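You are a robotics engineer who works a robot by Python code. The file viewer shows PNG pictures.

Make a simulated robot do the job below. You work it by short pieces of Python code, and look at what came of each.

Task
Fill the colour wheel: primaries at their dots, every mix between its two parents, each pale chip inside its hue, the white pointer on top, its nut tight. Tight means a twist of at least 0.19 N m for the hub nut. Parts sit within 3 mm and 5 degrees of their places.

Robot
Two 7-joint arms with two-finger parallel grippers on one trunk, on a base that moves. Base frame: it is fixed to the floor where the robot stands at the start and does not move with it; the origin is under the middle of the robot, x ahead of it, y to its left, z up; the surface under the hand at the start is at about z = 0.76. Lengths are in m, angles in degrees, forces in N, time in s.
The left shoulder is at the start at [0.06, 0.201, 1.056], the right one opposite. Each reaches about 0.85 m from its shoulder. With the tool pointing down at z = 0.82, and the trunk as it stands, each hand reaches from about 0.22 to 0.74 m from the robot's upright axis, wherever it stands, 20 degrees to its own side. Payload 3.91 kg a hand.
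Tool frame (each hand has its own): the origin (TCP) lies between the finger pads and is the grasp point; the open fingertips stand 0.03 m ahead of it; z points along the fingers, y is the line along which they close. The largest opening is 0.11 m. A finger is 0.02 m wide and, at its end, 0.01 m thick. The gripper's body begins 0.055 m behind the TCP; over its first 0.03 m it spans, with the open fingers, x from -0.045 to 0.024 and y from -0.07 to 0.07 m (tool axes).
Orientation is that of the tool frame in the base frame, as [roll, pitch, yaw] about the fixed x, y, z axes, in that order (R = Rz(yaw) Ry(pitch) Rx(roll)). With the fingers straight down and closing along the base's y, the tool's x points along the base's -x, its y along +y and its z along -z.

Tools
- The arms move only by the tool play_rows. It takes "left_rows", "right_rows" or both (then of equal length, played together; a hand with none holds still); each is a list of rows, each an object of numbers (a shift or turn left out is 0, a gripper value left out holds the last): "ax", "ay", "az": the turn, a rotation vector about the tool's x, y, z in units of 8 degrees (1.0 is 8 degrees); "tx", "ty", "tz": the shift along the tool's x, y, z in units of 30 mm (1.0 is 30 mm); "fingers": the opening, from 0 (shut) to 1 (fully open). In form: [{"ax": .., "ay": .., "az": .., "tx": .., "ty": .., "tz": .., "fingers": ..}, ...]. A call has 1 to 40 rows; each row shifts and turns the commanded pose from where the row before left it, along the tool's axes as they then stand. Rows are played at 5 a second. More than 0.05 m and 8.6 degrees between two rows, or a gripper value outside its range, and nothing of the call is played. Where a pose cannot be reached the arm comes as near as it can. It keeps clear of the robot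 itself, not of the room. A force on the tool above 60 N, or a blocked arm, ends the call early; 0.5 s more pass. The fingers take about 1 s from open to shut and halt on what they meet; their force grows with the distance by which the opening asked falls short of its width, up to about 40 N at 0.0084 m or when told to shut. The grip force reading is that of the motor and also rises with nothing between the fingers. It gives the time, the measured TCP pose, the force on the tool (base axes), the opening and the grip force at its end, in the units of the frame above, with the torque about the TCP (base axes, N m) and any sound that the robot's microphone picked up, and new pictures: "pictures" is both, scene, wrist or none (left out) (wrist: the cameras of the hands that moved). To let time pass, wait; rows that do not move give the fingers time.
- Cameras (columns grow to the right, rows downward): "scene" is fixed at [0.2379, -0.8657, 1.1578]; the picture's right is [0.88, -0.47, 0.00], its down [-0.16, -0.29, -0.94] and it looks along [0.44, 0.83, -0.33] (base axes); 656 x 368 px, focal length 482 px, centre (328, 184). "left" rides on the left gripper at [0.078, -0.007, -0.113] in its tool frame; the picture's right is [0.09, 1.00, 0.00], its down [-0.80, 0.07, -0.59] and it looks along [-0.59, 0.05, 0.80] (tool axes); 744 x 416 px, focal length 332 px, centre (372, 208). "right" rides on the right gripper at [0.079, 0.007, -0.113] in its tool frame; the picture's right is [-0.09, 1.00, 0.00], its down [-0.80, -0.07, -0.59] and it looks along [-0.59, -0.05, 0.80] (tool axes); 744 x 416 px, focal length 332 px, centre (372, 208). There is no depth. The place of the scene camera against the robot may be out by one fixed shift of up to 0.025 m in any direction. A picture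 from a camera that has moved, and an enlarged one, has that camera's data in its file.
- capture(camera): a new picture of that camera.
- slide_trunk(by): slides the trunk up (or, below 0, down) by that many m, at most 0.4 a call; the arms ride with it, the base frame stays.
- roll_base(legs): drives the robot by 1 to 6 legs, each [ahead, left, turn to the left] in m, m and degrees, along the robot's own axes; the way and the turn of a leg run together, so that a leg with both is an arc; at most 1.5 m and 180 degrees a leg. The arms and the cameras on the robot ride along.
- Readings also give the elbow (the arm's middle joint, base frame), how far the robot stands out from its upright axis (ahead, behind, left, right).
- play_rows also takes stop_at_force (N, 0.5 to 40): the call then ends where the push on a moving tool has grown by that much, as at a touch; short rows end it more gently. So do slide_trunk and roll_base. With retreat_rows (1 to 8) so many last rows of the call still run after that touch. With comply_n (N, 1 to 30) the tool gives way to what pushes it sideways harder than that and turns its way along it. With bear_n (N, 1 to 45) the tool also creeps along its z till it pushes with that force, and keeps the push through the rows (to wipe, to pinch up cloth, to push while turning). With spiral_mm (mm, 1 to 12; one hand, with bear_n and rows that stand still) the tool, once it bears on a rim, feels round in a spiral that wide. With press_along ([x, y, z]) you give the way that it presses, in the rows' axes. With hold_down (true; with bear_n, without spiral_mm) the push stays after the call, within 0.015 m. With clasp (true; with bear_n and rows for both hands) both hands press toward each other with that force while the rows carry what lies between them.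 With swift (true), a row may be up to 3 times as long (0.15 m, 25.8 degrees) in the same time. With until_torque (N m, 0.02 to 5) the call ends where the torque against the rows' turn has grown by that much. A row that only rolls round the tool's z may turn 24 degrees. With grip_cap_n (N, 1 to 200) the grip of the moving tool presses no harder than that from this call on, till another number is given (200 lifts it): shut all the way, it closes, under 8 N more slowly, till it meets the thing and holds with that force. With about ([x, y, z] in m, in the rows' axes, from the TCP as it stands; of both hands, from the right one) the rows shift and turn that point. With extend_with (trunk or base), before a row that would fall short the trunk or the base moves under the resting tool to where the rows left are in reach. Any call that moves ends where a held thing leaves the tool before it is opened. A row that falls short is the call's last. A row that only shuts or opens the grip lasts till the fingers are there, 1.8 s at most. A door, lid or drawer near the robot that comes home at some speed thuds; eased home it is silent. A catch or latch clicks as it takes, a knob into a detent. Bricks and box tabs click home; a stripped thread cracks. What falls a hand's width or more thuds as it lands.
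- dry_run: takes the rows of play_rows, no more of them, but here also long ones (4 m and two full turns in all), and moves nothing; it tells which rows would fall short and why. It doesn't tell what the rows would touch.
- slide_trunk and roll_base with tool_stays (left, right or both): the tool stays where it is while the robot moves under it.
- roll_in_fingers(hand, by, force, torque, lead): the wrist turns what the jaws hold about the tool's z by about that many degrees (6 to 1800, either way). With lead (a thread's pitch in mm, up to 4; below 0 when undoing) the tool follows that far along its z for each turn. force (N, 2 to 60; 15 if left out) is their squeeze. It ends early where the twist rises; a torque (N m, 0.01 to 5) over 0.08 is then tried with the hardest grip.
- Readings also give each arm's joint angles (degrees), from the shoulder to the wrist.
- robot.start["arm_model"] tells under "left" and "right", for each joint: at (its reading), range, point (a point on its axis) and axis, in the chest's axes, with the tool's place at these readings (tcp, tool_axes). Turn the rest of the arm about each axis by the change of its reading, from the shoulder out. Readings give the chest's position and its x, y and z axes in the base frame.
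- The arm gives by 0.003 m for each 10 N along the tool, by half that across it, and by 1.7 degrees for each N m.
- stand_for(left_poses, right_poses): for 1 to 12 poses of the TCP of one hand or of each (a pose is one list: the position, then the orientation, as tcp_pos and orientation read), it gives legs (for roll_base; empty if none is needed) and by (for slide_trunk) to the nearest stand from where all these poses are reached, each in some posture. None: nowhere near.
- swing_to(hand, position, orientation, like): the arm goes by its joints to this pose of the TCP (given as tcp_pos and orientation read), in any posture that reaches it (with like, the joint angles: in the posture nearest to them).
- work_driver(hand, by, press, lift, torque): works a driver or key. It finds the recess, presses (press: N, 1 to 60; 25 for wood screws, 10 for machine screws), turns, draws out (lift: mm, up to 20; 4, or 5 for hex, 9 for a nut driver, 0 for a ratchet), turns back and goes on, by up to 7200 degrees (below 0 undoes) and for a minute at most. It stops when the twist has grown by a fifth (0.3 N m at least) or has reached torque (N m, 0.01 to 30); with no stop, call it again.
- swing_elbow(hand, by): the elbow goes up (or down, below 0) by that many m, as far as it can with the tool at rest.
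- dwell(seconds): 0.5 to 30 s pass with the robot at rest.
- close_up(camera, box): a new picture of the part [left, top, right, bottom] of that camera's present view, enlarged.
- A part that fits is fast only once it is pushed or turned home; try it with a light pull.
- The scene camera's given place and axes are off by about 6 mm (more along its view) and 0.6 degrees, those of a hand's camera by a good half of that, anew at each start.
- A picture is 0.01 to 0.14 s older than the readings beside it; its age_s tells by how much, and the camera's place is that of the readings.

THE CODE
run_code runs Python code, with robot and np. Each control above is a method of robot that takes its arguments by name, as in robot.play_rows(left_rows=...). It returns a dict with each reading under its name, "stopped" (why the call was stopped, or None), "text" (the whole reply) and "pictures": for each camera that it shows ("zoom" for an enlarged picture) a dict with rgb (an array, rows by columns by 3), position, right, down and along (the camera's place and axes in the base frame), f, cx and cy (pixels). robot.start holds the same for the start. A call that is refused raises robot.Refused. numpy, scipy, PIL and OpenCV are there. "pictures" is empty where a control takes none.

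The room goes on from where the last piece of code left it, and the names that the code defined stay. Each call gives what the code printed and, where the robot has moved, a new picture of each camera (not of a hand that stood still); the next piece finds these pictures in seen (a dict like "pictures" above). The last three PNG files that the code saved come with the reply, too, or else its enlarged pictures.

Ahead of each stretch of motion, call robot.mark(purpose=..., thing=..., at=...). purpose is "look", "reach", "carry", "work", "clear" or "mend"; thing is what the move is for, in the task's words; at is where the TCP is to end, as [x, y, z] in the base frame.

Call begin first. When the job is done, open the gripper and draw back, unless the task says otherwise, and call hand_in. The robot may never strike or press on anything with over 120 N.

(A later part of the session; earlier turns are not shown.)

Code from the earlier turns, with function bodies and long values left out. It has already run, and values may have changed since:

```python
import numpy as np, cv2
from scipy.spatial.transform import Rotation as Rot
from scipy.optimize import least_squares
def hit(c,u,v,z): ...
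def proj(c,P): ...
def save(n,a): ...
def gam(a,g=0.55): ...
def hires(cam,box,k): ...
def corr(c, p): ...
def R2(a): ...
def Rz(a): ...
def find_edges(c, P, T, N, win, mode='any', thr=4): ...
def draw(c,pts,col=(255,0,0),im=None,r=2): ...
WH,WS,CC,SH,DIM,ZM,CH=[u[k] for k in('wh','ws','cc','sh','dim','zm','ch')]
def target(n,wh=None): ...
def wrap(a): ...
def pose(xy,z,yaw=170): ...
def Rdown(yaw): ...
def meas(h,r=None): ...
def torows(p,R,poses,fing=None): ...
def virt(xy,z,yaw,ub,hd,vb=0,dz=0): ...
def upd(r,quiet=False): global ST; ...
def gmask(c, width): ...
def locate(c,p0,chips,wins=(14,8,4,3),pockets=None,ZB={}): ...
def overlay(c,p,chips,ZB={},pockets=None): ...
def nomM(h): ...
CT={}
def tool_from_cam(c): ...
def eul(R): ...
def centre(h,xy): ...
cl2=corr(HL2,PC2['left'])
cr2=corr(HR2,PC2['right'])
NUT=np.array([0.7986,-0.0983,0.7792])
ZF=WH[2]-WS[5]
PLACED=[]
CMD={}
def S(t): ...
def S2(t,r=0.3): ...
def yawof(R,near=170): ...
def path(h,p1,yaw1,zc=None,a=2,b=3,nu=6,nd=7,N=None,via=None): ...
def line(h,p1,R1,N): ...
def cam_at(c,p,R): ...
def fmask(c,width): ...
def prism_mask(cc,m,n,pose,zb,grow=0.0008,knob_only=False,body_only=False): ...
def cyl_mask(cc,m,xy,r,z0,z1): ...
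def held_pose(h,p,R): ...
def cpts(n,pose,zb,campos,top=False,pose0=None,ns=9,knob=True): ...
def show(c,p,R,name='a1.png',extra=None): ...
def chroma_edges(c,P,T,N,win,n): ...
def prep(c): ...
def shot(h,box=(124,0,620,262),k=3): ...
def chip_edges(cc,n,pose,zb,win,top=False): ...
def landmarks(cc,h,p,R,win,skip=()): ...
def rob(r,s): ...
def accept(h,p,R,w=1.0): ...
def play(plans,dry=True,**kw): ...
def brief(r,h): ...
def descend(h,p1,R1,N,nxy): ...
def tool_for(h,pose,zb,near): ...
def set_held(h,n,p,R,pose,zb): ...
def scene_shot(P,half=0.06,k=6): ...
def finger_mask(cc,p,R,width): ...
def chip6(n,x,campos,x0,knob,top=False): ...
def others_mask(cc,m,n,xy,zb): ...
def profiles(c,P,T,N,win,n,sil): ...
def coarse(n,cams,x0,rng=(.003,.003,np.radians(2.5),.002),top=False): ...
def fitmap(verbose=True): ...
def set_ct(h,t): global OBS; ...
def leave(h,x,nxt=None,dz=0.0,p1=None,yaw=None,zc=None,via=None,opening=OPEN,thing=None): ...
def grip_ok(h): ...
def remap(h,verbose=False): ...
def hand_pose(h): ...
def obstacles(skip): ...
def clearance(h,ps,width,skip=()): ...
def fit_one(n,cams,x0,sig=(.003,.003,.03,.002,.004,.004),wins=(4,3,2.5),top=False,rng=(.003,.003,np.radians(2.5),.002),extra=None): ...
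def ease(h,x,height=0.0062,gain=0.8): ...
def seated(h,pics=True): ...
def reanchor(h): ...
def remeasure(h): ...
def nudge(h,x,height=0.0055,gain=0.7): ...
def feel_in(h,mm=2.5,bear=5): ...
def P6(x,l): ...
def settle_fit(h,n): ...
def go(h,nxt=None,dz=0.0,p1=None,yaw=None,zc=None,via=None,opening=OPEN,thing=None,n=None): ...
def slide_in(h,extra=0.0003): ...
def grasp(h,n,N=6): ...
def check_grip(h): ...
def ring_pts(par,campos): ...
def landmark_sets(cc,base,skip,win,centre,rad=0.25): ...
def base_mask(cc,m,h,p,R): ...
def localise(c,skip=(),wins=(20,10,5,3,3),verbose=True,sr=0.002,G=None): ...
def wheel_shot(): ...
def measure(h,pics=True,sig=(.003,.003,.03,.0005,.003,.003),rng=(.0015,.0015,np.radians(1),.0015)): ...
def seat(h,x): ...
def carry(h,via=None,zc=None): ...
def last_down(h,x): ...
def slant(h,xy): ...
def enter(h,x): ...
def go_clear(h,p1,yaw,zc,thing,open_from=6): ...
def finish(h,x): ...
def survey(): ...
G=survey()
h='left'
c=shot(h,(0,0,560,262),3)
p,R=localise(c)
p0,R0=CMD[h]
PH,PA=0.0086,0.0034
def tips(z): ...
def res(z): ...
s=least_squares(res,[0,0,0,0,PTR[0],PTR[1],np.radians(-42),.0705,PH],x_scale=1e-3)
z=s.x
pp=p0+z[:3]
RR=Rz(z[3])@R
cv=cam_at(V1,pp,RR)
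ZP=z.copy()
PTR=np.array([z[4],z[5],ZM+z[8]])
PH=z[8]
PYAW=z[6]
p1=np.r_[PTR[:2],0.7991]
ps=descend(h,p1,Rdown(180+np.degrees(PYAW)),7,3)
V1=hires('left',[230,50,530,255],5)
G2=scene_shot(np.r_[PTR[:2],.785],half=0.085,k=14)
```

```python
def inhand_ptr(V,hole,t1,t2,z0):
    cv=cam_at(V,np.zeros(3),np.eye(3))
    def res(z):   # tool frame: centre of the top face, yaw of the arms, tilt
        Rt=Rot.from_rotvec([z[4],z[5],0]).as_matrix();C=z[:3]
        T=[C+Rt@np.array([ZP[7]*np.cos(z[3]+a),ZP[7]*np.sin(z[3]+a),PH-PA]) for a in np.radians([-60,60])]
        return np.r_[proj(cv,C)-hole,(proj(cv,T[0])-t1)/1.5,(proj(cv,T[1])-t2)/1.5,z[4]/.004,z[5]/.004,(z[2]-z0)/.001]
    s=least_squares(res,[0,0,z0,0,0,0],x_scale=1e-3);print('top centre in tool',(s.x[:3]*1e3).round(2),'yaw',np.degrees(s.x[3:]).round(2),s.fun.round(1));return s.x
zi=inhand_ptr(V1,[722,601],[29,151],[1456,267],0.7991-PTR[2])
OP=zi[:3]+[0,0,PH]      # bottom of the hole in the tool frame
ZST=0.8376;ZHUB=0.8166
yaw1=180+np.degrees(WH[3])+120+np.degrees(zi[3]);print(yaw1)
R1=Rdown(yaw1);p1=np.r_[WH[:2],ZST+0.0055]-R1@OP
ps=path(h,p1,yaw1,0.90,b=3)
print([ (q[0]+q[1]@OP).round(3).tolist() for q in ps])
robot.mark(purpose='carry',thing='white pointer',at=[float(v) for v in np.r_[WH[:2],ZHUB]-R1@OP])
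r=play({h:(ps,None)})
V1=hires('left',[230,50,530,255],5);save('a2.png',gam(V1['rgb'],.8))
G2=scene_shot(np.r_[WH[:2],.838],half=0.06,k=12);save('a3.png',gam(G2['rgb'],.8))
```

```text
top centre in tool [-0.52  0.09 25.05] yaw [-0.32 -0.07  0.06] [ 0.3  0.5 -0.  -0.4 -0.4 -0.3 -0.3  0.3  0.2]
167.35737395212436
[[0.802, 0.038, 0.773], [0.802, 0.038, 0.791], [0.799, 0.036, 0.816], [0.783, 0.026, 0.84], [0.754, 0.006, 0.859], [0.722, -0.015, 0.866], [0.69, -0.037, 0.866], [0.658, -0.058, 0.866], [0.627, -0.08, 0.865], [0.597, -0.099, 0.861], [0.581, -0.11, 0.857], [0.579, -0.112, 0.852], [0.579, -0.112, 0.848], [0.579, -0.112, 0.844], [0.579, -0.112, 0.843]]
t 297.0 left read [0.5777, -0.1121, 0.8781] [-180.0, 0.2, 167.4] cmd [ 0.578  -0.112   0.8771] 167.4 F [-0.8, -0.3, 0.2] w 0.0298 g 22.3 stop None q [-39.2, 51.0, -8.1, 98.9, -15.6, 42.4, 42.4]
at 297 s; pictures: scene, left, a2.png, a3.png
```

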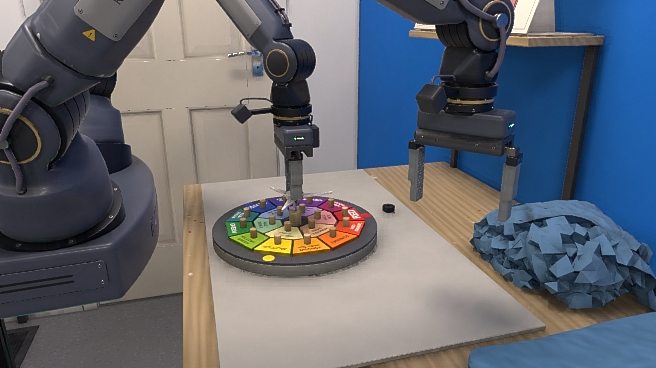

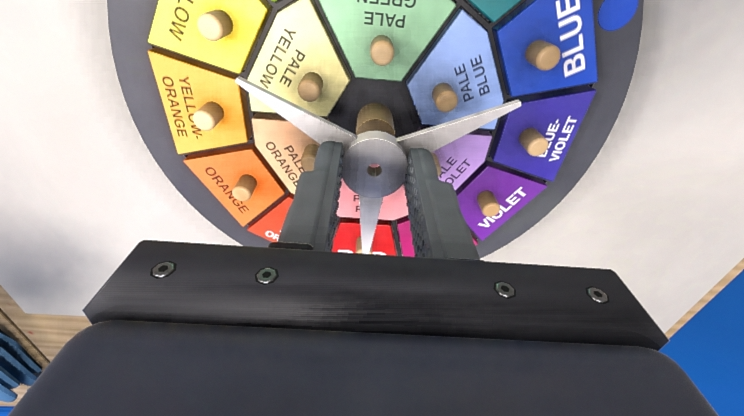

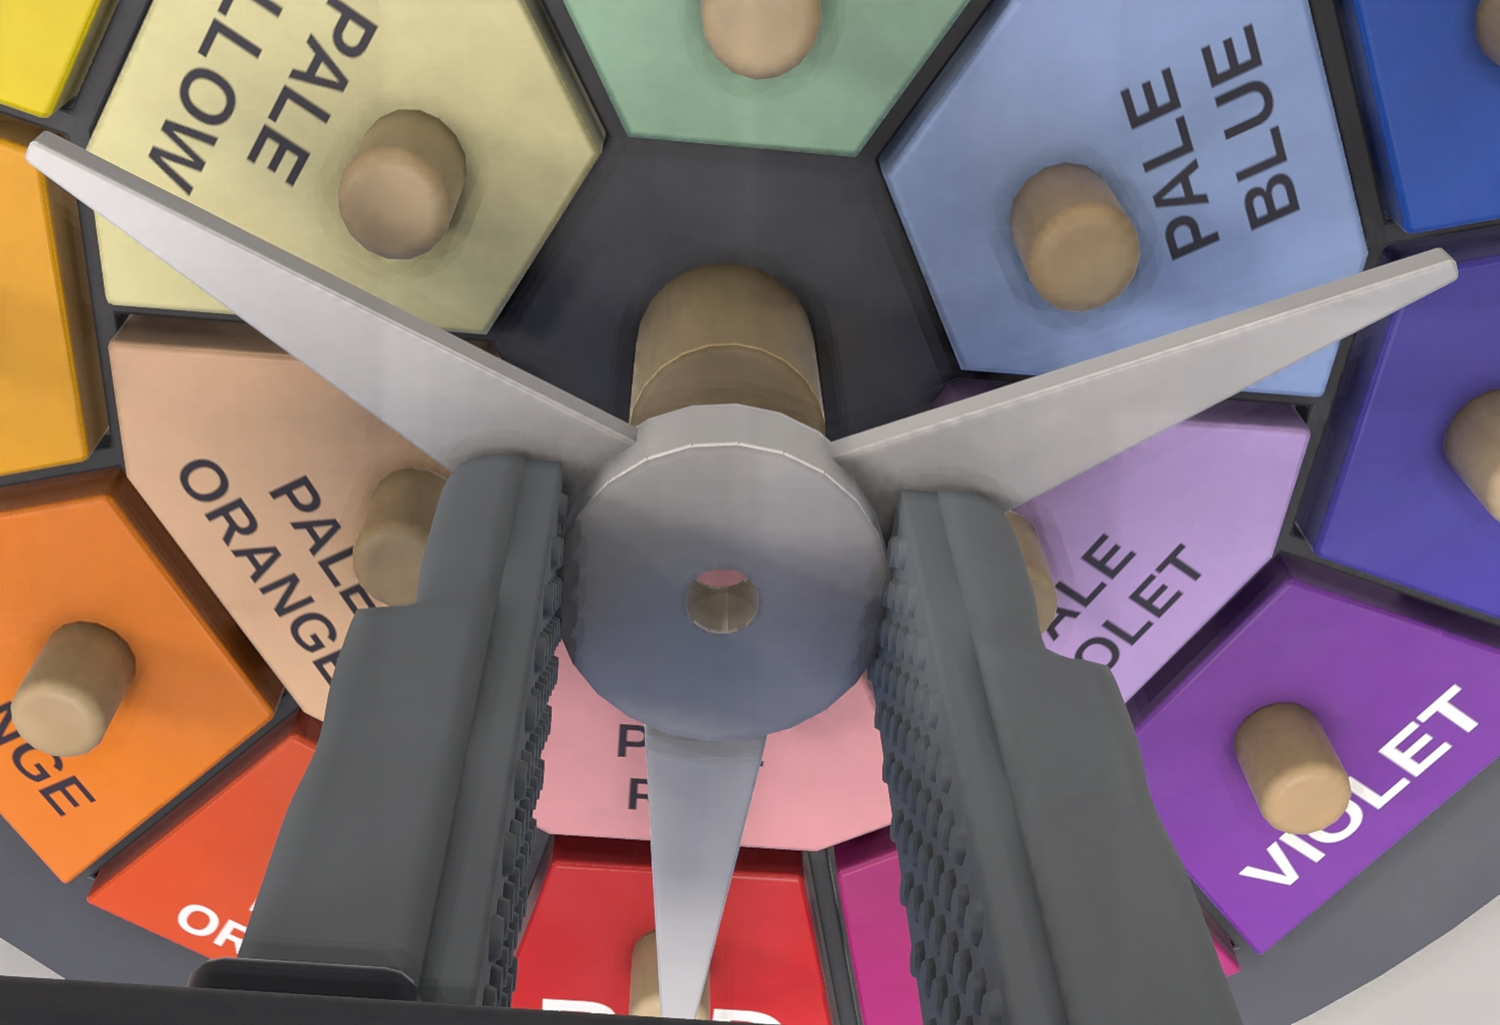

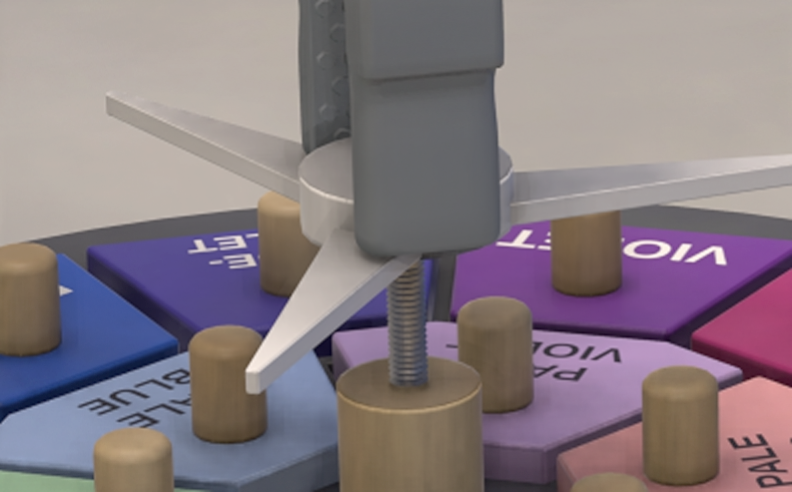

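```python
def ptr_mask(cc,m,p,R):
    C=zi[:3];a=np.linspace(0,2*np.pi,24,endpoint=False)
    P=np.vstack([np.c_[C[0]+.0175*np.cos(a),C[1]+.0175*np.sin(a),0*a+C[2]+dz] for dz in(-.001,PH+.001)])@R.T+p
    cv2.fillConvexPoly(m,cv2.convexHull(proj(cc,P).astype(np.int32)),1)
    for b in zi[3]+np.radians([-60,60,180]):
        V=np.array([[.01,-.009],[.01,.009],[.073,.003],[.073,-.003]])@R2(b).T+C[:2]
        P=np.vstack([np.c_[V,np.full(4,C[2]+dz)] for dz in(PH-PA-.001,PH+.001)])@R.T+p
        cv2.fillConvexPoly(m,cv2.convexHull(proj(cc,P).astype(np.int32)),1)
def hub_pts(z,campos,stud=False):
    xy=z[:2];d=campos[:2]-xy;D=np.linalg.norm(d);d/=D;e=np.array([-d[1],d[0]]);P=[];T=[];N=[]
    for r,z0,z1 in[(z[2],0.795,0.814)]+([(z[3],0.819,0.832)] if stud else []):
        al=r/D
        for sg in(1,-1):
            u=sg*e*np.sqrt(1-al*al)+d*al
            for zz in np.linspace(z0,z1,10): P.append([*(xy+r*u),zz]);T.append([0,0,1]);N.append([*u,0])
    if not stud:
        for a in np.radians(np.linspace(-70,70,21)):
            u=d*np.cos(a)+e*np.sin(a);P.append([*(xy+z[2]*u),WH[2]]);T.append([-u[1],u[0],0]);N.append([*u,0])
    return np.array(P),np.array(T,float),np.array(N,float)
def fit_hub(cc,G):
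    z=np.r_[WH[:2],0.0111,0.0029]
    for win in(6,4,3):
        M=[find_edges(c_,*hub_pts(z,c_['position'],st),win,'any',3) for c_,st in((cc,False),(G,True))]
        f=lambda z:np.concatenate([((proj(c_,hub_pts(z,c_['position'],st)[0])-q)*nn).sum(1)[ok] for (c_,st),(q,nn,ok) in zip(((cc,False),(G,True)),M)])
        z=least_squares(lambda y:np.r_[rob(f(y),1.),(y[2:]-[.0111,.0029])/.0003],z,x_scale=1e-3).x
    print(' hub - wheel centre',((z[:2]-WH[:2])*1e3).round(2),'radii',(z[2:]*1e3).round(2),np.median(np.abs(f(z))).round(2),[m[2].sum() for m in M]);return z
def look_ptr():
    c=shot(h);ptr_mask(cam_at(c,np.zeros(3),np.eye(3)),c['gm'],np.zeros(3),np.eye(3));p,R=localise(c);CMD[h]=(p,R)
    B=p+R@OP;print(' hole - stud',((B[:2]-HUB[:2])*1e3).round(2),'over tip',round((B[2]-ZST)*1e3,2),'tilt',eul(R).round(2));return c,p,R,B
HUB=WH[:2].copy();c,p,R,B=look_ptr();cc=cam_at(c,p,R);cc['mask']=c['gm']
G=scene_shot(np.r_[WH[:2],.825],half=0.05,k=7);G['mask']=finger_mask(G,p,R,.03);ptr_mask(G,G['mask'],p,R)
for n in PLACED:
    if np.linalg.norm(CH[n][:2]-G['position'][:2])<np.linalg.norm(WH[:2]-G['position'][:2]): prism_mask(G,G['mask'],n,CH[n],ZF)
zh=fit_hub(cc,G)
cg=G2;T=[p+R@(zi[:3]+np.array([ZP[7]*np.cos(zi[3]+a),ZP[7]*np.sin(zi[3]+a),PH-PA])) for a in np.radians([-60,60])]
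print('tips in scene',proj(cg,np.array(T)).round(1),'disc sides',proj(cg,p+R@zi[:3]+np.outer([-.016,.016],cg['right'])).round(1))
show(c,p,R,'a1.png',hub_pts(zh,cc['position'])[0]);save('a2.png',draw(G,proj(G,hub_pts(zh,G['position'],True)[0]),col=(0,255,255),r=1))
```

```text
seen-cmd mm [ 0.45 -0.84  0.01] deg [-0.01 -0.15  0.08] med 0.24 inl 367 / 388 fixed 39  seen-read [ 0.7 -0.8 -1. ]
 hole - stud [ 0.54 -0.84] over tip 5.51 tilt [1.7997e+02 1.5000e-01 1.6744e+02]
 hub - wheel centre [0.21 0.04] radii [11.09  2.77] 0.47 [np.int64(38), np.int64(34)]
tips in scene [[254.  374.4]
 [110.5  95.5]] disc sides [[301.4 167.7]
 [512.7 167.7]]
at 297 s; pictures: a1.png, a2.png
```

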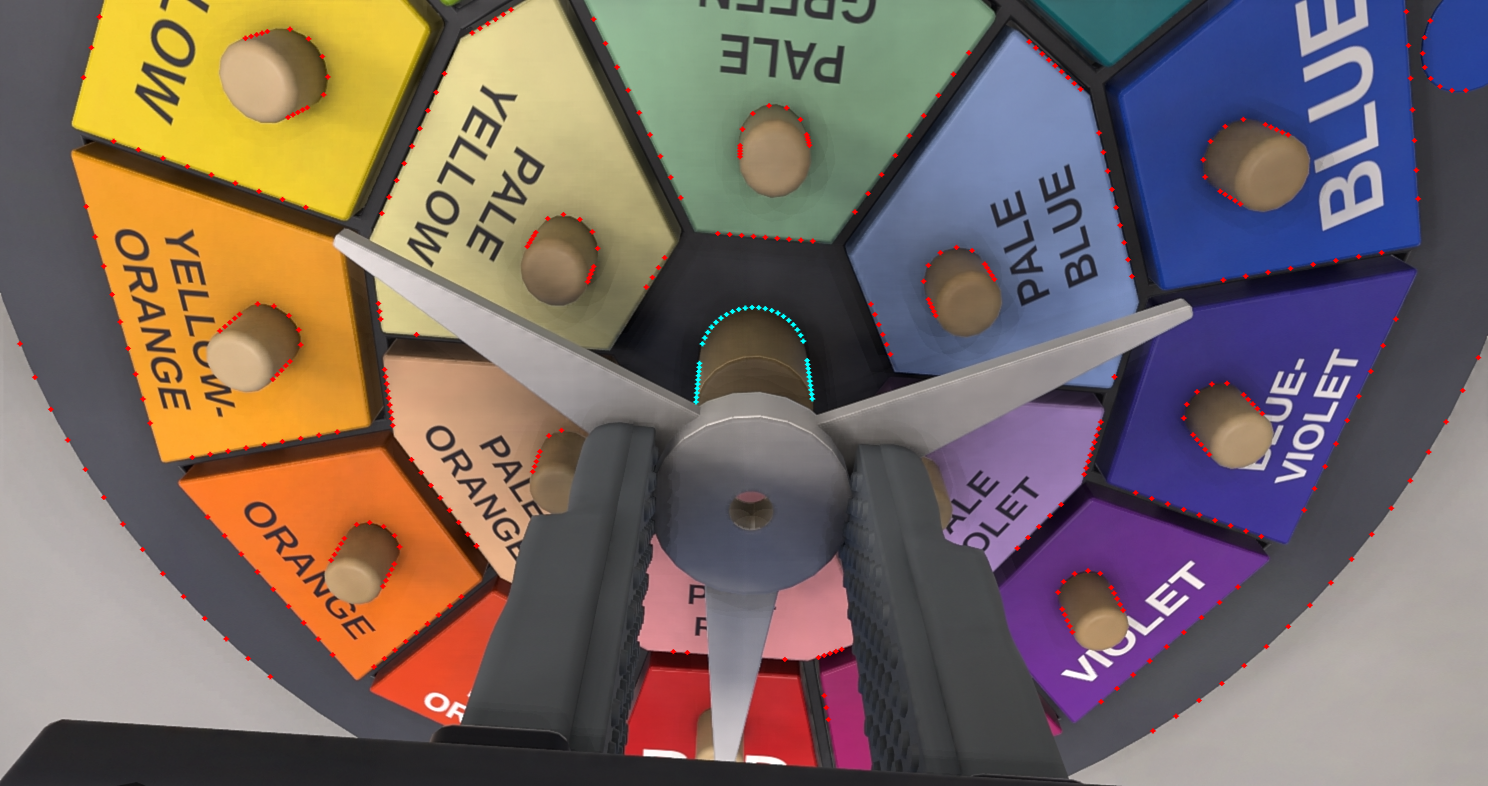

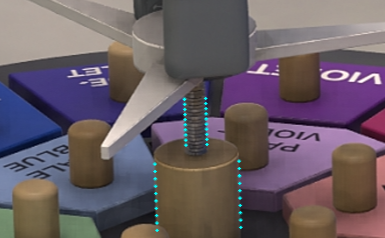

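```python
HUB=(zh[:2]+WH[:2])/2+[0.00005,0]
def toward(B,z1,gain,N):
    p,R=CMD[h];d=np.r_[gain*(HUB-B[:2]),z1-B[2]];return [(p+d*[min(1,(i+1)/2),min(1,(i+1)/2),(i+1)/N],R) for i in range(N)]
r=play({h:(toward(B,ZST+0.0012,0.8,3),None)});c,p,R,B=look_ptr()
p,R=CMD[h];d=0.85*(HUB-B[:2]);zs=[ZST+.0008,ZST,ZST-.0012,ZST-.0025,ZST-.0045,ZST-.008,ZST-.012,ZST-.016,ZHUB+.002,ZHUB+.0002]
ps=[(p+np.r_[d*min(1,(i+1)/1.5),zz-B[2]],R) for i,zz in enumerate(zs)]
r=play({h:(ps,None)},stop_at_force=5);c,p,R,B=look_ptr();print('over hub',B[2]-ZHUB)
V1=hires('left',[230,50,530,255],4);save('a2.png',gam(V1['rgb'],.8))
G2=scene_shot(np.r_[WH[:2],.828],half=0.06,k=12);save('a3.png',gam(G2['rgb'],.8))
```

```text
t 298.7 left read [0.5775, -0.1104, 0.8752] [-180.0, 0.2, 167.4] cmd [ 0.5781 -0.1122  0.8728] 167.4 F [0.8, 0.3, -0.2] w 0.0298 g 22.6 stop None q [-39.0, 51.4, -8.2, 99.2, -15.7, 41.7, 42.3]
 seen-cmd mm [ 0.1   0.84 -0.08] deg [-0.03 -0.07  0.01] med 0.25 inl 377 / 392 fixed 36  seen-read [ 0.7 -0.9 -2.5]
 hole - stud [0.22 0.65] over tip 1.12 tilt [179.99   0.22 167.45]
t 301.4 left read [0.5765, -0.1102, 0.8525] [-179.9, 0.0, 167.4] cmd [ 0.5781 -0.1119  0.8508] 167.4 F [-0.2, 0.4, 2.7] w 0.0289 g 23.1 stop None q [-38.3, 54.0, -8.3, 99.7, -15.9, 38.4, 42.4]
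 seen-cmd mm [-1.99  0.15 -0.23] deg [-0.31  0.07 -0.06] med 0.24 inl 313 / 325 fixed 15  seen-read [-0.4 -1.5 -2. ]
 hole - stud [-2.    0.06] over tip -21.03 tilt [-179.7     0.22  167.39]
over hub -3.182942537427458e-05
at 301 s; pictures: scene, left, a2.png, a3.png
```

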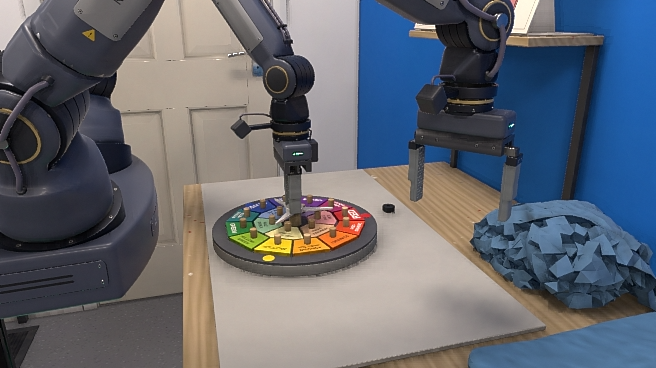

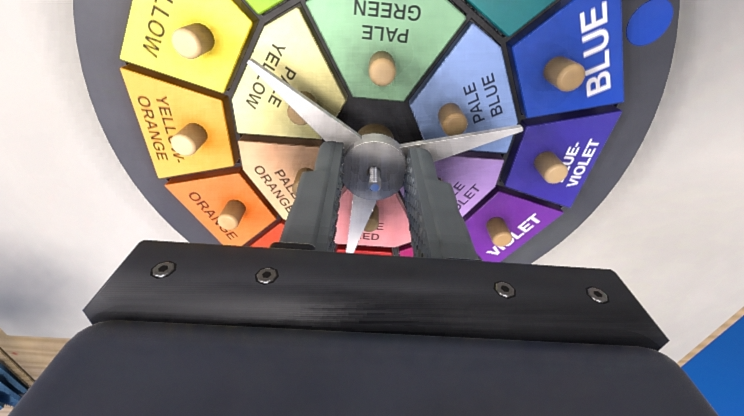

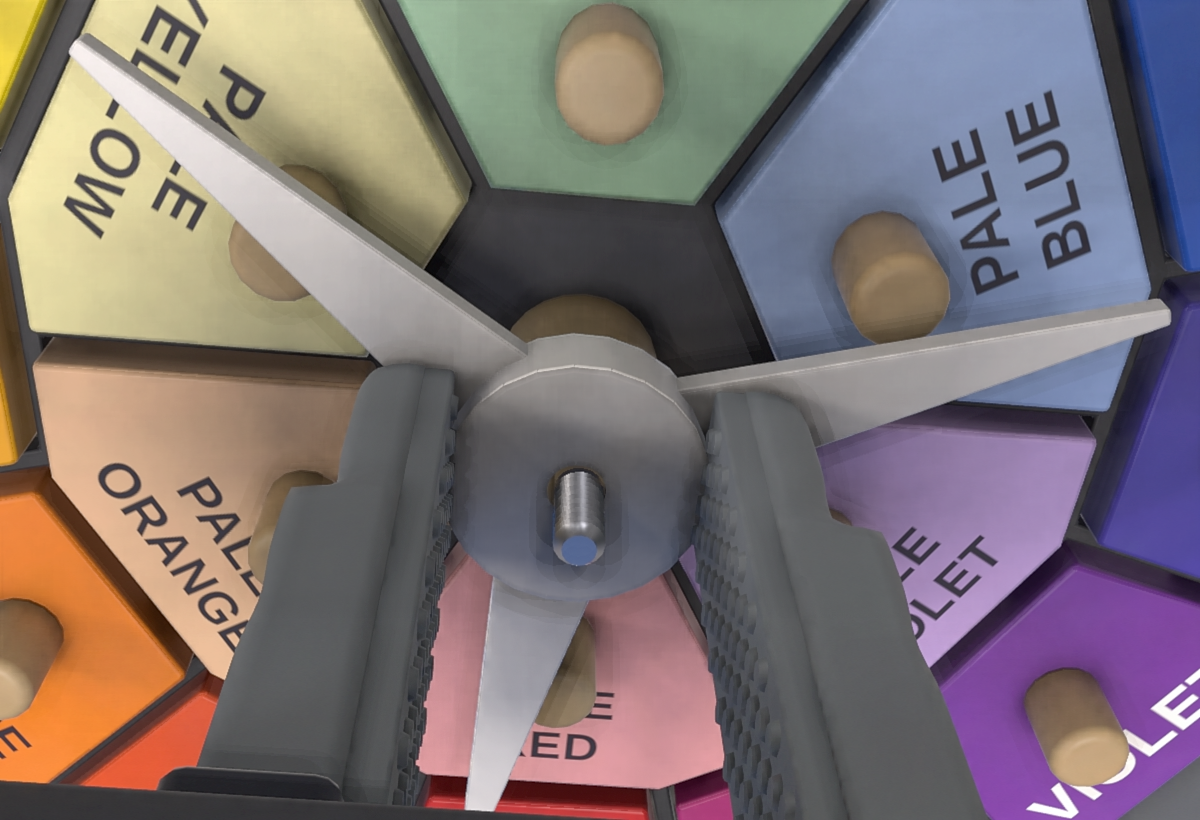

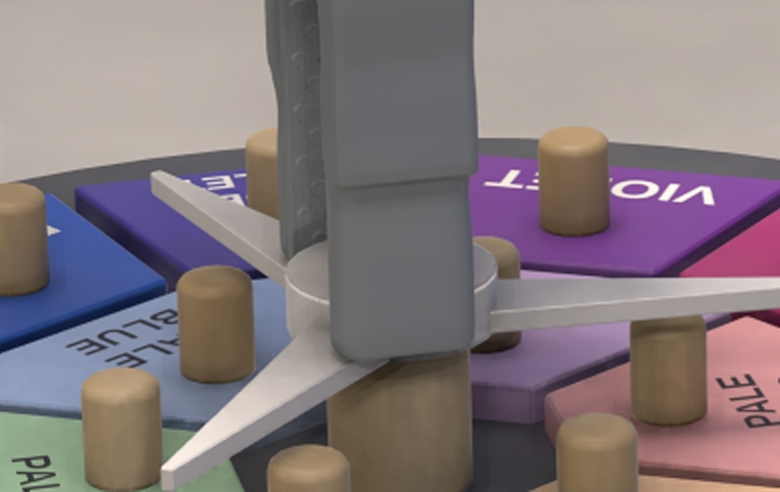

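```python
zi2=inhand_ptr(V1,[578,489],[73,46],[1170,318],zi[2])
tipw=[p+R@(zi2[:3]+np.array([ZP[7]*np.cos(zi2[3]+a),ZP[7]*np.sin(zi2[3]+a),PH-PA])) for a in np.radians([-60,60,180])]
angs=[np.degrees(np.arctan2(t[1]-HUB[1],t[0]-HUB[0])) for t in tipw];err=np.mean([(a-np.degrees(WH[3])+60)%120-60 for a in angs]);print(angs,err)
o=np.r_[HUB,p[2]];turn=-err+0.7   # the nut will drag it clockwise a little, if at all
ps=[(o+Rz(np.radians(turn*s))@(p-o)+[0,0,0.0002],Rz(np.radians(turn*s))@R) for s in(.25,.7,1)]
robot.mark(purpose='carry',thing='white pointer',at=[float(v) for v in ps[-1][0]])
r=play({h:(ps,None)},stop_at_force=10)
V1=hires('left',[230,50,530,255],4);save('a2.png',gam(V1['rgb'],.8))
```

```text
top centre in tool [-1.89  0.12 25.2 ] yaw [8.84 0.02 0.15] [-1.   1.6  1.2 -0.7  0.1 -1.4  0.1  0.6  0.1]
[np.float64(-141.6682073285511), np.float64(99.10120517992762), np.float64(-21.80014187130716)] -9.131490094359824
t 302.5 left read [0.5769, -0.1106, 0.853] [-179.8, 0.1, 177.2] cmd [ 0.5761 -0.1122  0.8507] 177.2 F [-0.4, -0.6, -0.9] w 0.0289 g 23.4 stop None q [-40.4, 54.3, -10.9, 99.6, -12.8, 38.1, 50.1]
at 303 s; pictures: scene, left, a2.png
```

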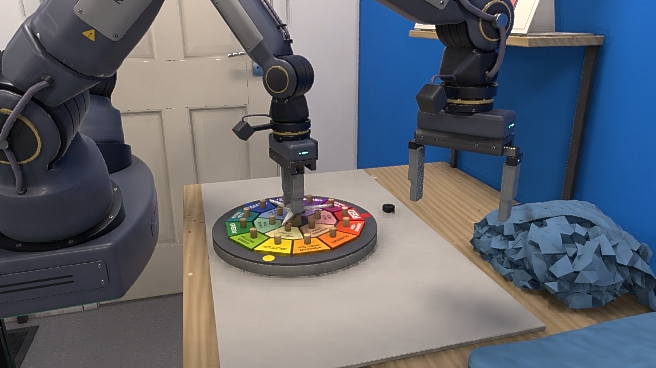

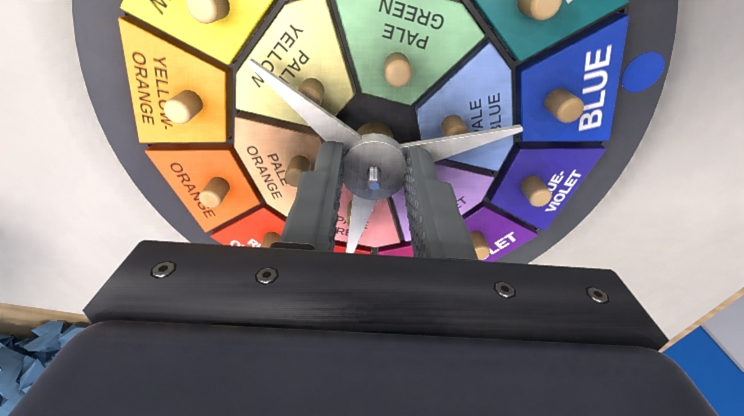

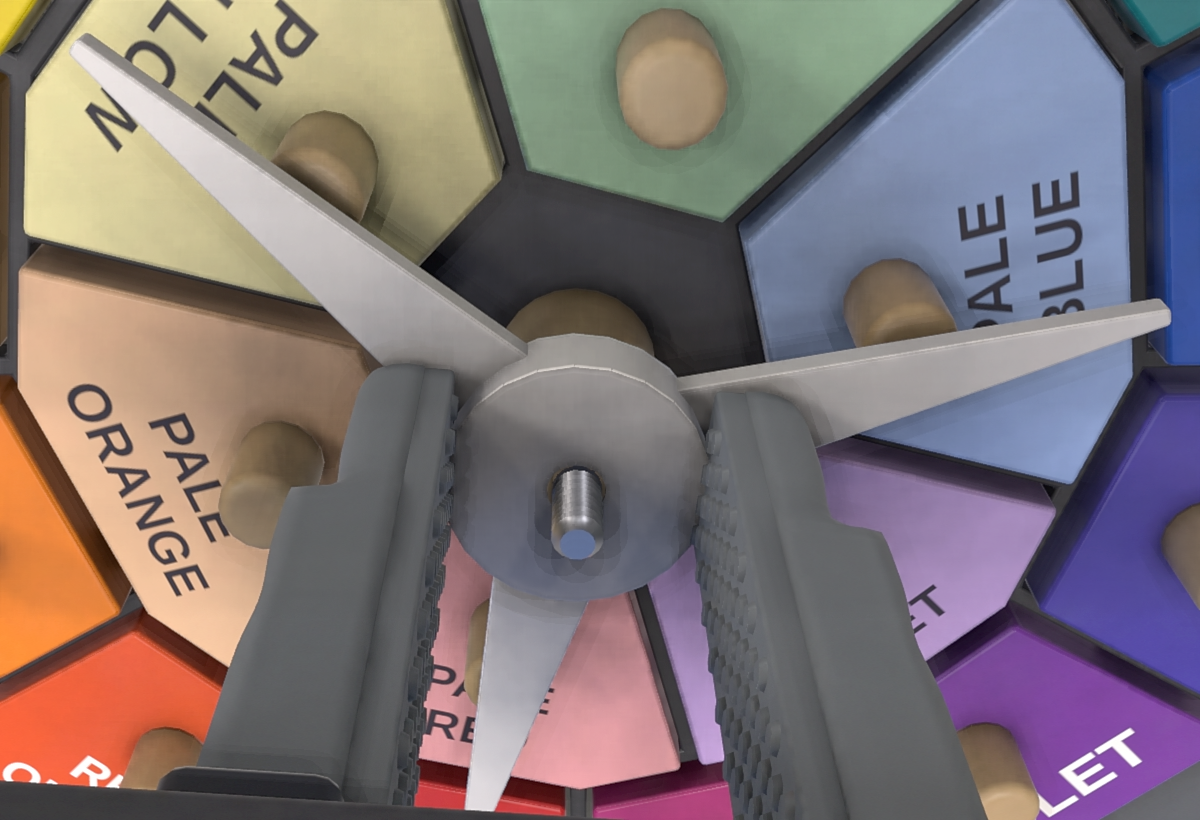

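```python
p,R=CMD[h];robot.mark(purpose='clear',thing='white pointer',at=[float(v) for v in p])
r=upd(robot.play_rows(left_rows=[dict(fingers=0.040/0.11)]),True);brief(r,h)
p1=np.r_[NUT[:2],NUT[2]+0.03+0.018];ps=path(h,p1,165,0.895,a=3)
print([q[0].round(3).tolist() for q in ps])
robot.mark(purpose='reach',thing='hub nut',at=[float(NUT[0]),float(NUT[1]),float(NUT[2]+0.021)])
r=play({h:(ps,None)})
V1=hires('left',[300,70,450,220],6);save('a2.png',gam(V1['rgb'],.55))
G2=scene_shot(np.r_[NUT[:2],.788],half=0.05,k=16);save('a3.png',gam(G2['rgb'],.6))
```

```text
t 303.3 left read [0.5768, -0.1106, 0.8538] [-179.9, 0.1, 177.2] cmd [ 0.5761 -0.1122  0.8507] 177.2 F [0.2, -0.9, -0.6] w 0.0401 g 0.1 stop None q [-40.3, 54.4, -10.8, 99.4, -12.8, 38.2, 50.1]
[[0.576, -0.112, 0.854], [0.576, -0.112, 0.862], [0.576, -0.112, 0.873], [0.58, -0.112, 0.884], [0.6, -0.111, 0.892], [0.634, -0.109, 0.895], [0.67, -0.106, 0.895], [0.705, -0.104, 0.895], [0.74, -0.102, 0.891], [0.774, -0.1, 0.882], [0.795, -0.099, 0.868], [0.799, -0.098, 0.854], [0.799, -0.098, 0.841], [0.799, -0.098, 0.831], [0.799, -0.098, 0.827]]
t 306.8 left read [0.7972, -0.0954, 0.8307] [180.0, -0.5, 165.4] cmd [ 0.7986 -0.0983  0.8272] 165.0 F [-0.2, -0.3, -0.7] w 0.0401 g 0.1 stop None q [-18.9, 75.5, -6.5, 47.2, -14.2, 64.3, 18.2]
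at 307 s; pictures: scene, left, a2.png, a3.png
```

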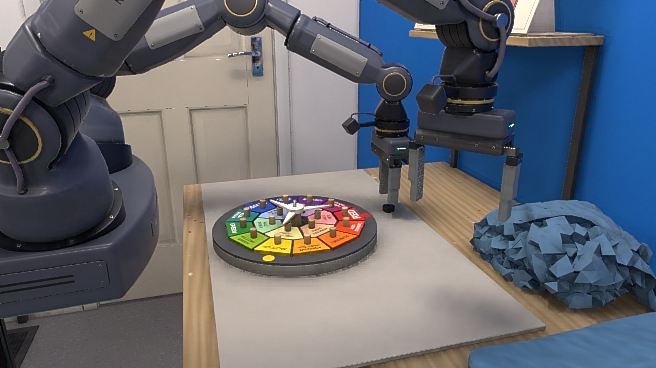

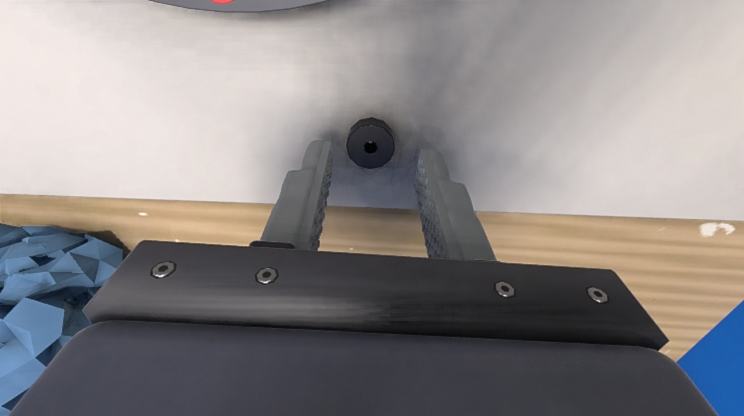

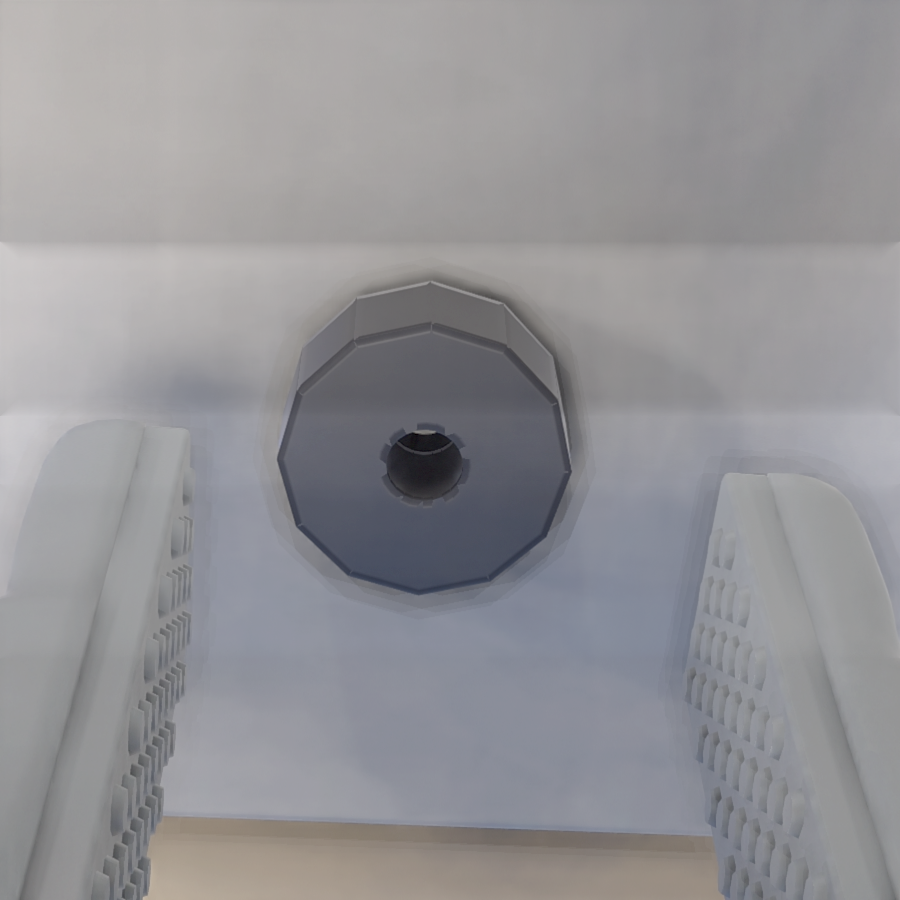

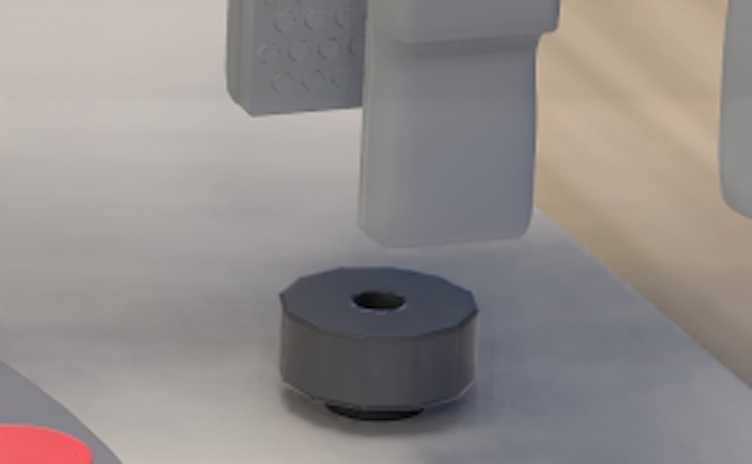

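```python
print(CT['left'], CMD['left'], HUB, WH, NUT)
save('v1.png',gam(V1['rgb'],0.7)); save('g2.png',gam(G2['rgb'],0.7))
c=robot.capture(camera='left')['pictures']['left']; save('l.png',c['rgb'])
print(V1.keys(), V1['f'],V1['cx'],V1['cy'])
```

```text
(array([ 0.0784, -0.008 , -0.1132]), array([[ 0.0854978 , -0.80275765, -0.59014467],
       [ 0.99633782,  0.06826777,  0.05148272],
       [-0.00104028, -0.59238511,  0.80565455]])) (array([ 0.7986, -0.0983,  0.8272]), array([[-9.65925826e-01,  2.58819045e-01,  3.16961915e-17],
       [ 2.58819045e-01,  9.65925826e-01,  1.18291797e-16],
       [ 3.08148791e-33,  1.22464680e-16, -1.00000000e+00]])) [ 0.57868082 -0.11203752] [ 0.57852606 -0.11205926  0.79013244 -2.3094934 ] [ 0.7986 -0.0983  0.7792]
dict_keys(['rgb', 'position', 'right', 'down', 'along', 'f', 'cx', 'cy', 'cam']) 1990.8000000000002 432.0 828.0
at 307 s; pictures: v1.png, g2.png, l.png
```

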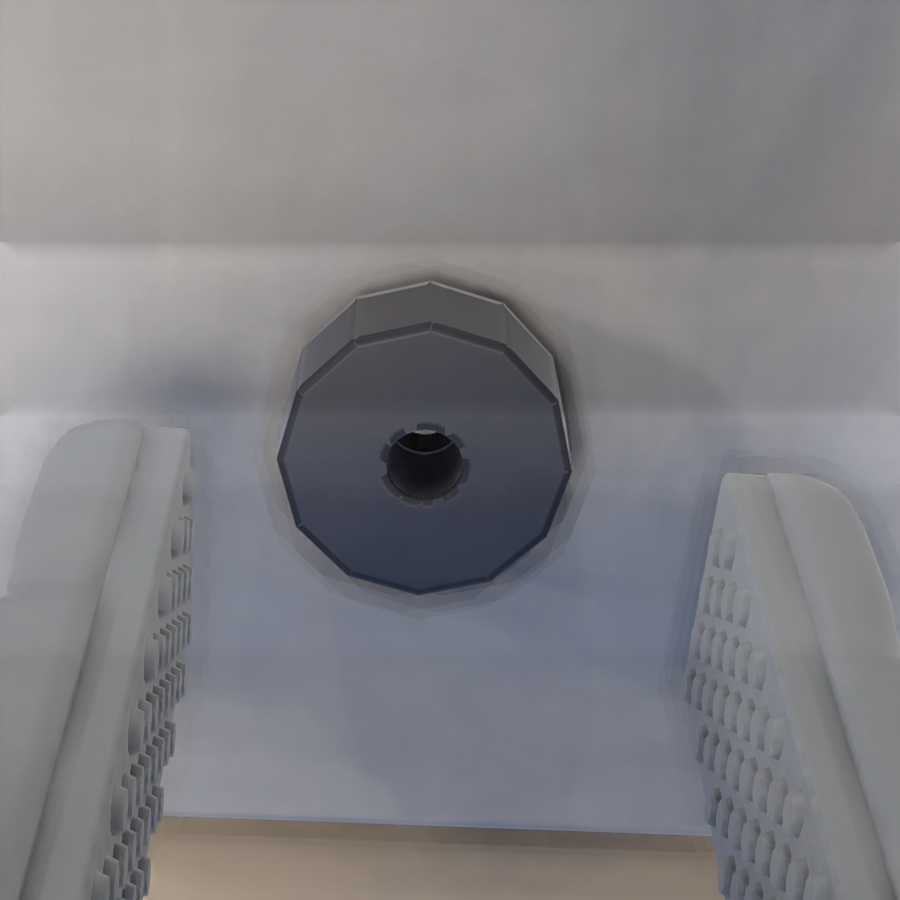

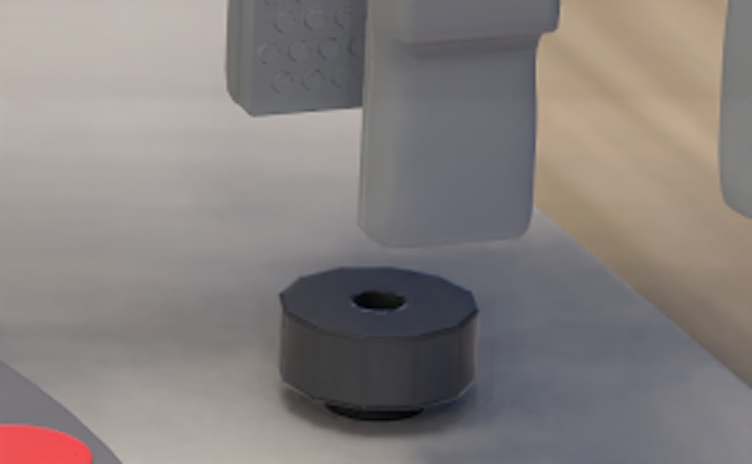

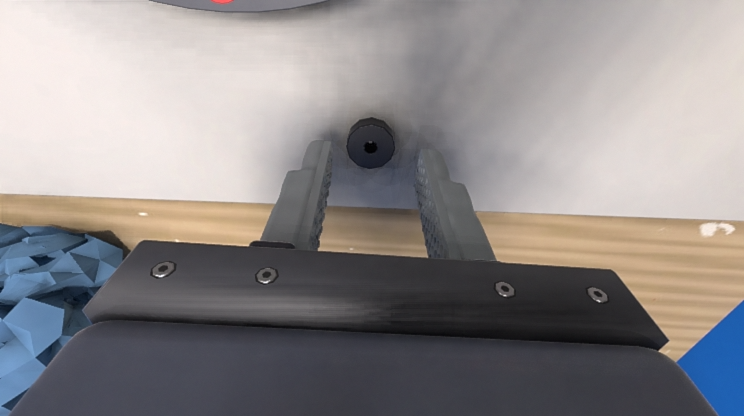

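```python
h='left'
cor=np.array([(279,459),(298,391),(355,343),(431,325),(507,346),(557,403),(571,471),(546,535),(490,581),(420,594),(350,573),(298,526)],float)
cv=cam_at(V1,np.zeros(3),np.eye(3))
p0,R0=CMD[h]
print('finger corner pred',proj(G2,p0+R0@np.array([.01,.02,.03])),proj(G2,p0+R0@np.array([.01,-.02,.03])), 'nut',proj(G2,NUT))
def res(z):
    p=p0+z[:3];Nn=NUT+z[3:6];a=z[6]+np.radians(30)*np.arange(12);r=z[7]
    c=cam_at(V1,p,R0)
    # corners given in tool angle
    P=Nn+(np.c_[r*np.cos(a),r*np.sin(a),0*a])@R0.T
    return np.r_[(proj(c,P)-cor).ravel()/2,(proj(c,Nn)-(424,464))/2,(proj(G2,Nn)-(380,300))/1,(proj(G2,p+R0@np.array([.01,.02,.03]))-(250,116))/3,z[:3]/.003,z[3:5]/.002,z[5]/.0003,(r-.01315)/.0002]
s=least_squares(res,[0,0,0,0,0,0,np.radians(-90),.013],x_scale=1e-3)
print((s.x[:6]*1e3).round(2),np.degrees(s.x[6]),s.x[7],s.fun.round(1))
print('nut in tool',(R0.T@(NUT+s.x[3:6]-p0-s.x[:3])*1e3).round(2))
print('seen-read',(p0+s.x[:3]-meas(h)[0])*1e3)
c=shot(h,box=(124,0,620,262)); save('l.png',gam(c['rgb'],.8))
```

```text
finger corner pred [259.07363629 129.05833638] [362.22735069 235.54770943] nut [377.60234699 303.29039597]
[0.62 2.29 1.23 0.69 0.53 0.09] -92.41052011417791 0.013080217459310975 [-0.3  0.2  0.2  0.3 -0.3 -0.7  0.2  0.2 -0.2  0.9  0.3 -0.5  0.1 -0.
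  0.   0.2  0.2 -0.8 -0.4 -0.3 -0.3  0.6 -0.1 -0.1  0.5  0.6 -0.4  0.4
  1.2 -0.6  0.2  0.8  0.4  0.3  0.3  0.3 -0.3]
nut in tool [-0.51 -1.68 49.13]
seen-read [ 2.02496155 -0.61057795 -2.27328629]
at 307 s; pictures: l.png
```

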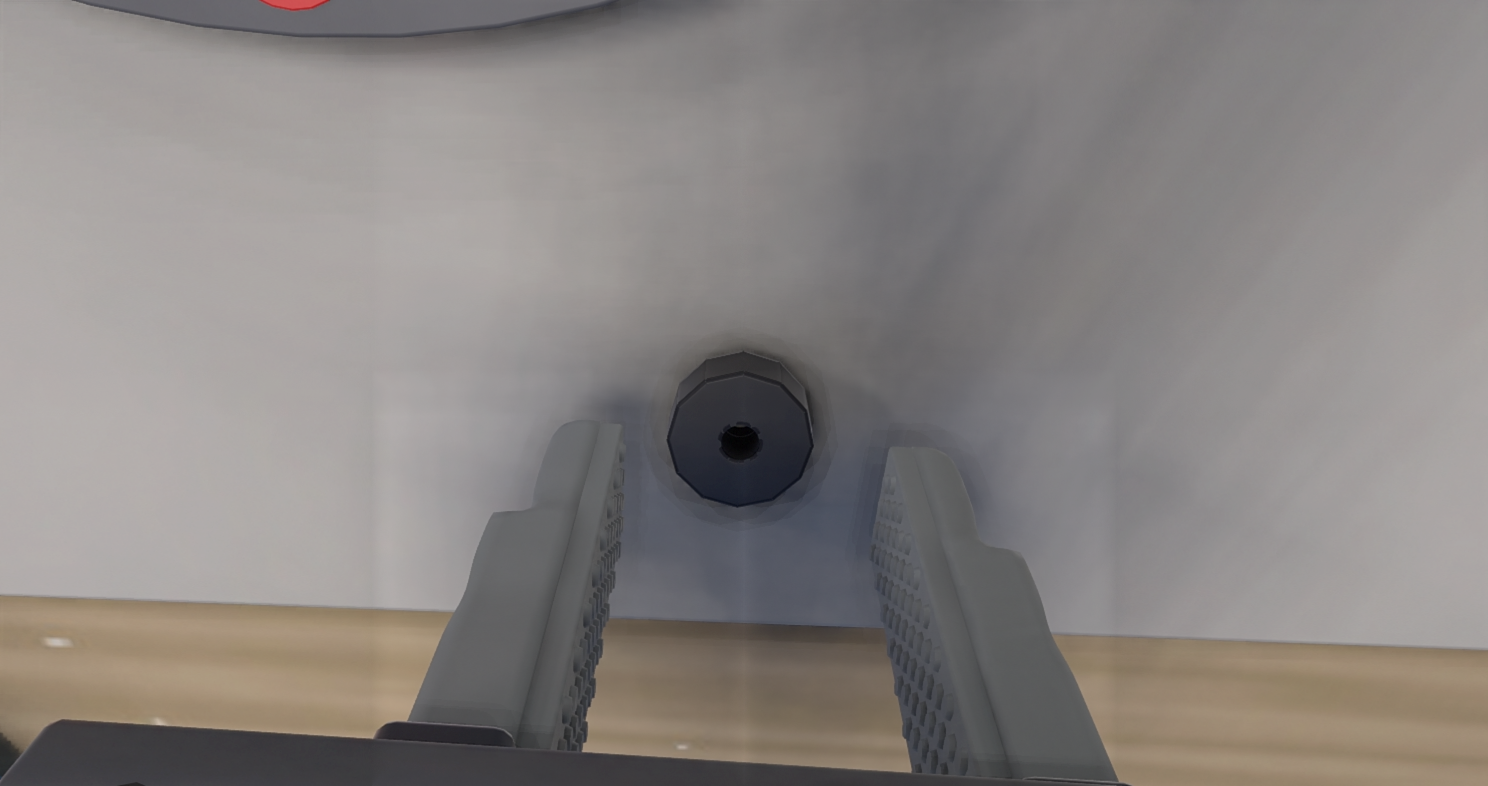

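```python
print([ (j['range'] if isinstance(j,dict) else j) for j in robot.start['arm_model']['left'].get('joints',[])] if isinstance(robot.start['arm_model']['left'],dict) else robot.start['arm_model']['left'])
NUT=NUT+s.x[3:6]; CMD[h]=(p0+s.x[:3],R0)
p1=np.r_[NUT[:2],NUT[2]+0.030-0.0092]; R1=Rdown(152.4)
ps=descend(h,p1,R1,7,5)
robot.mark(purpose='reach',thing='hub nut',at=[float(v) for v in p1])
r=play({h:(ps,None)})
V1=hires('left',[300,70,450,220],6);G2=scene_shot(NUT+[0,0,.005],0.04)
save('v1.png',gam(V1['rgb'],0.7)); save('g2.png',gam(G2['rgb'],0.7))
cv=cam_at(V1,np.zeros(3),np.eye(3));print(proj(cv,[0,0,.0208]))
```

```text
[]
t 308.7 left read [0.7976, -0.0986, 0.8013] [180.0, 0.1, 152.5] cmd [ 0.7993 -0.0978  0.8001] 152.4 F [0.2, -0.6, -0.3] w 0.0401 g 0.1 stop None q [-17.6, 78.6, -4.6, 46.5, -16.8, 61.6, 6.7]
[446.52546988 623.33819113]
at 309 s; pictures: scene, left, v1.png, g2.png
```

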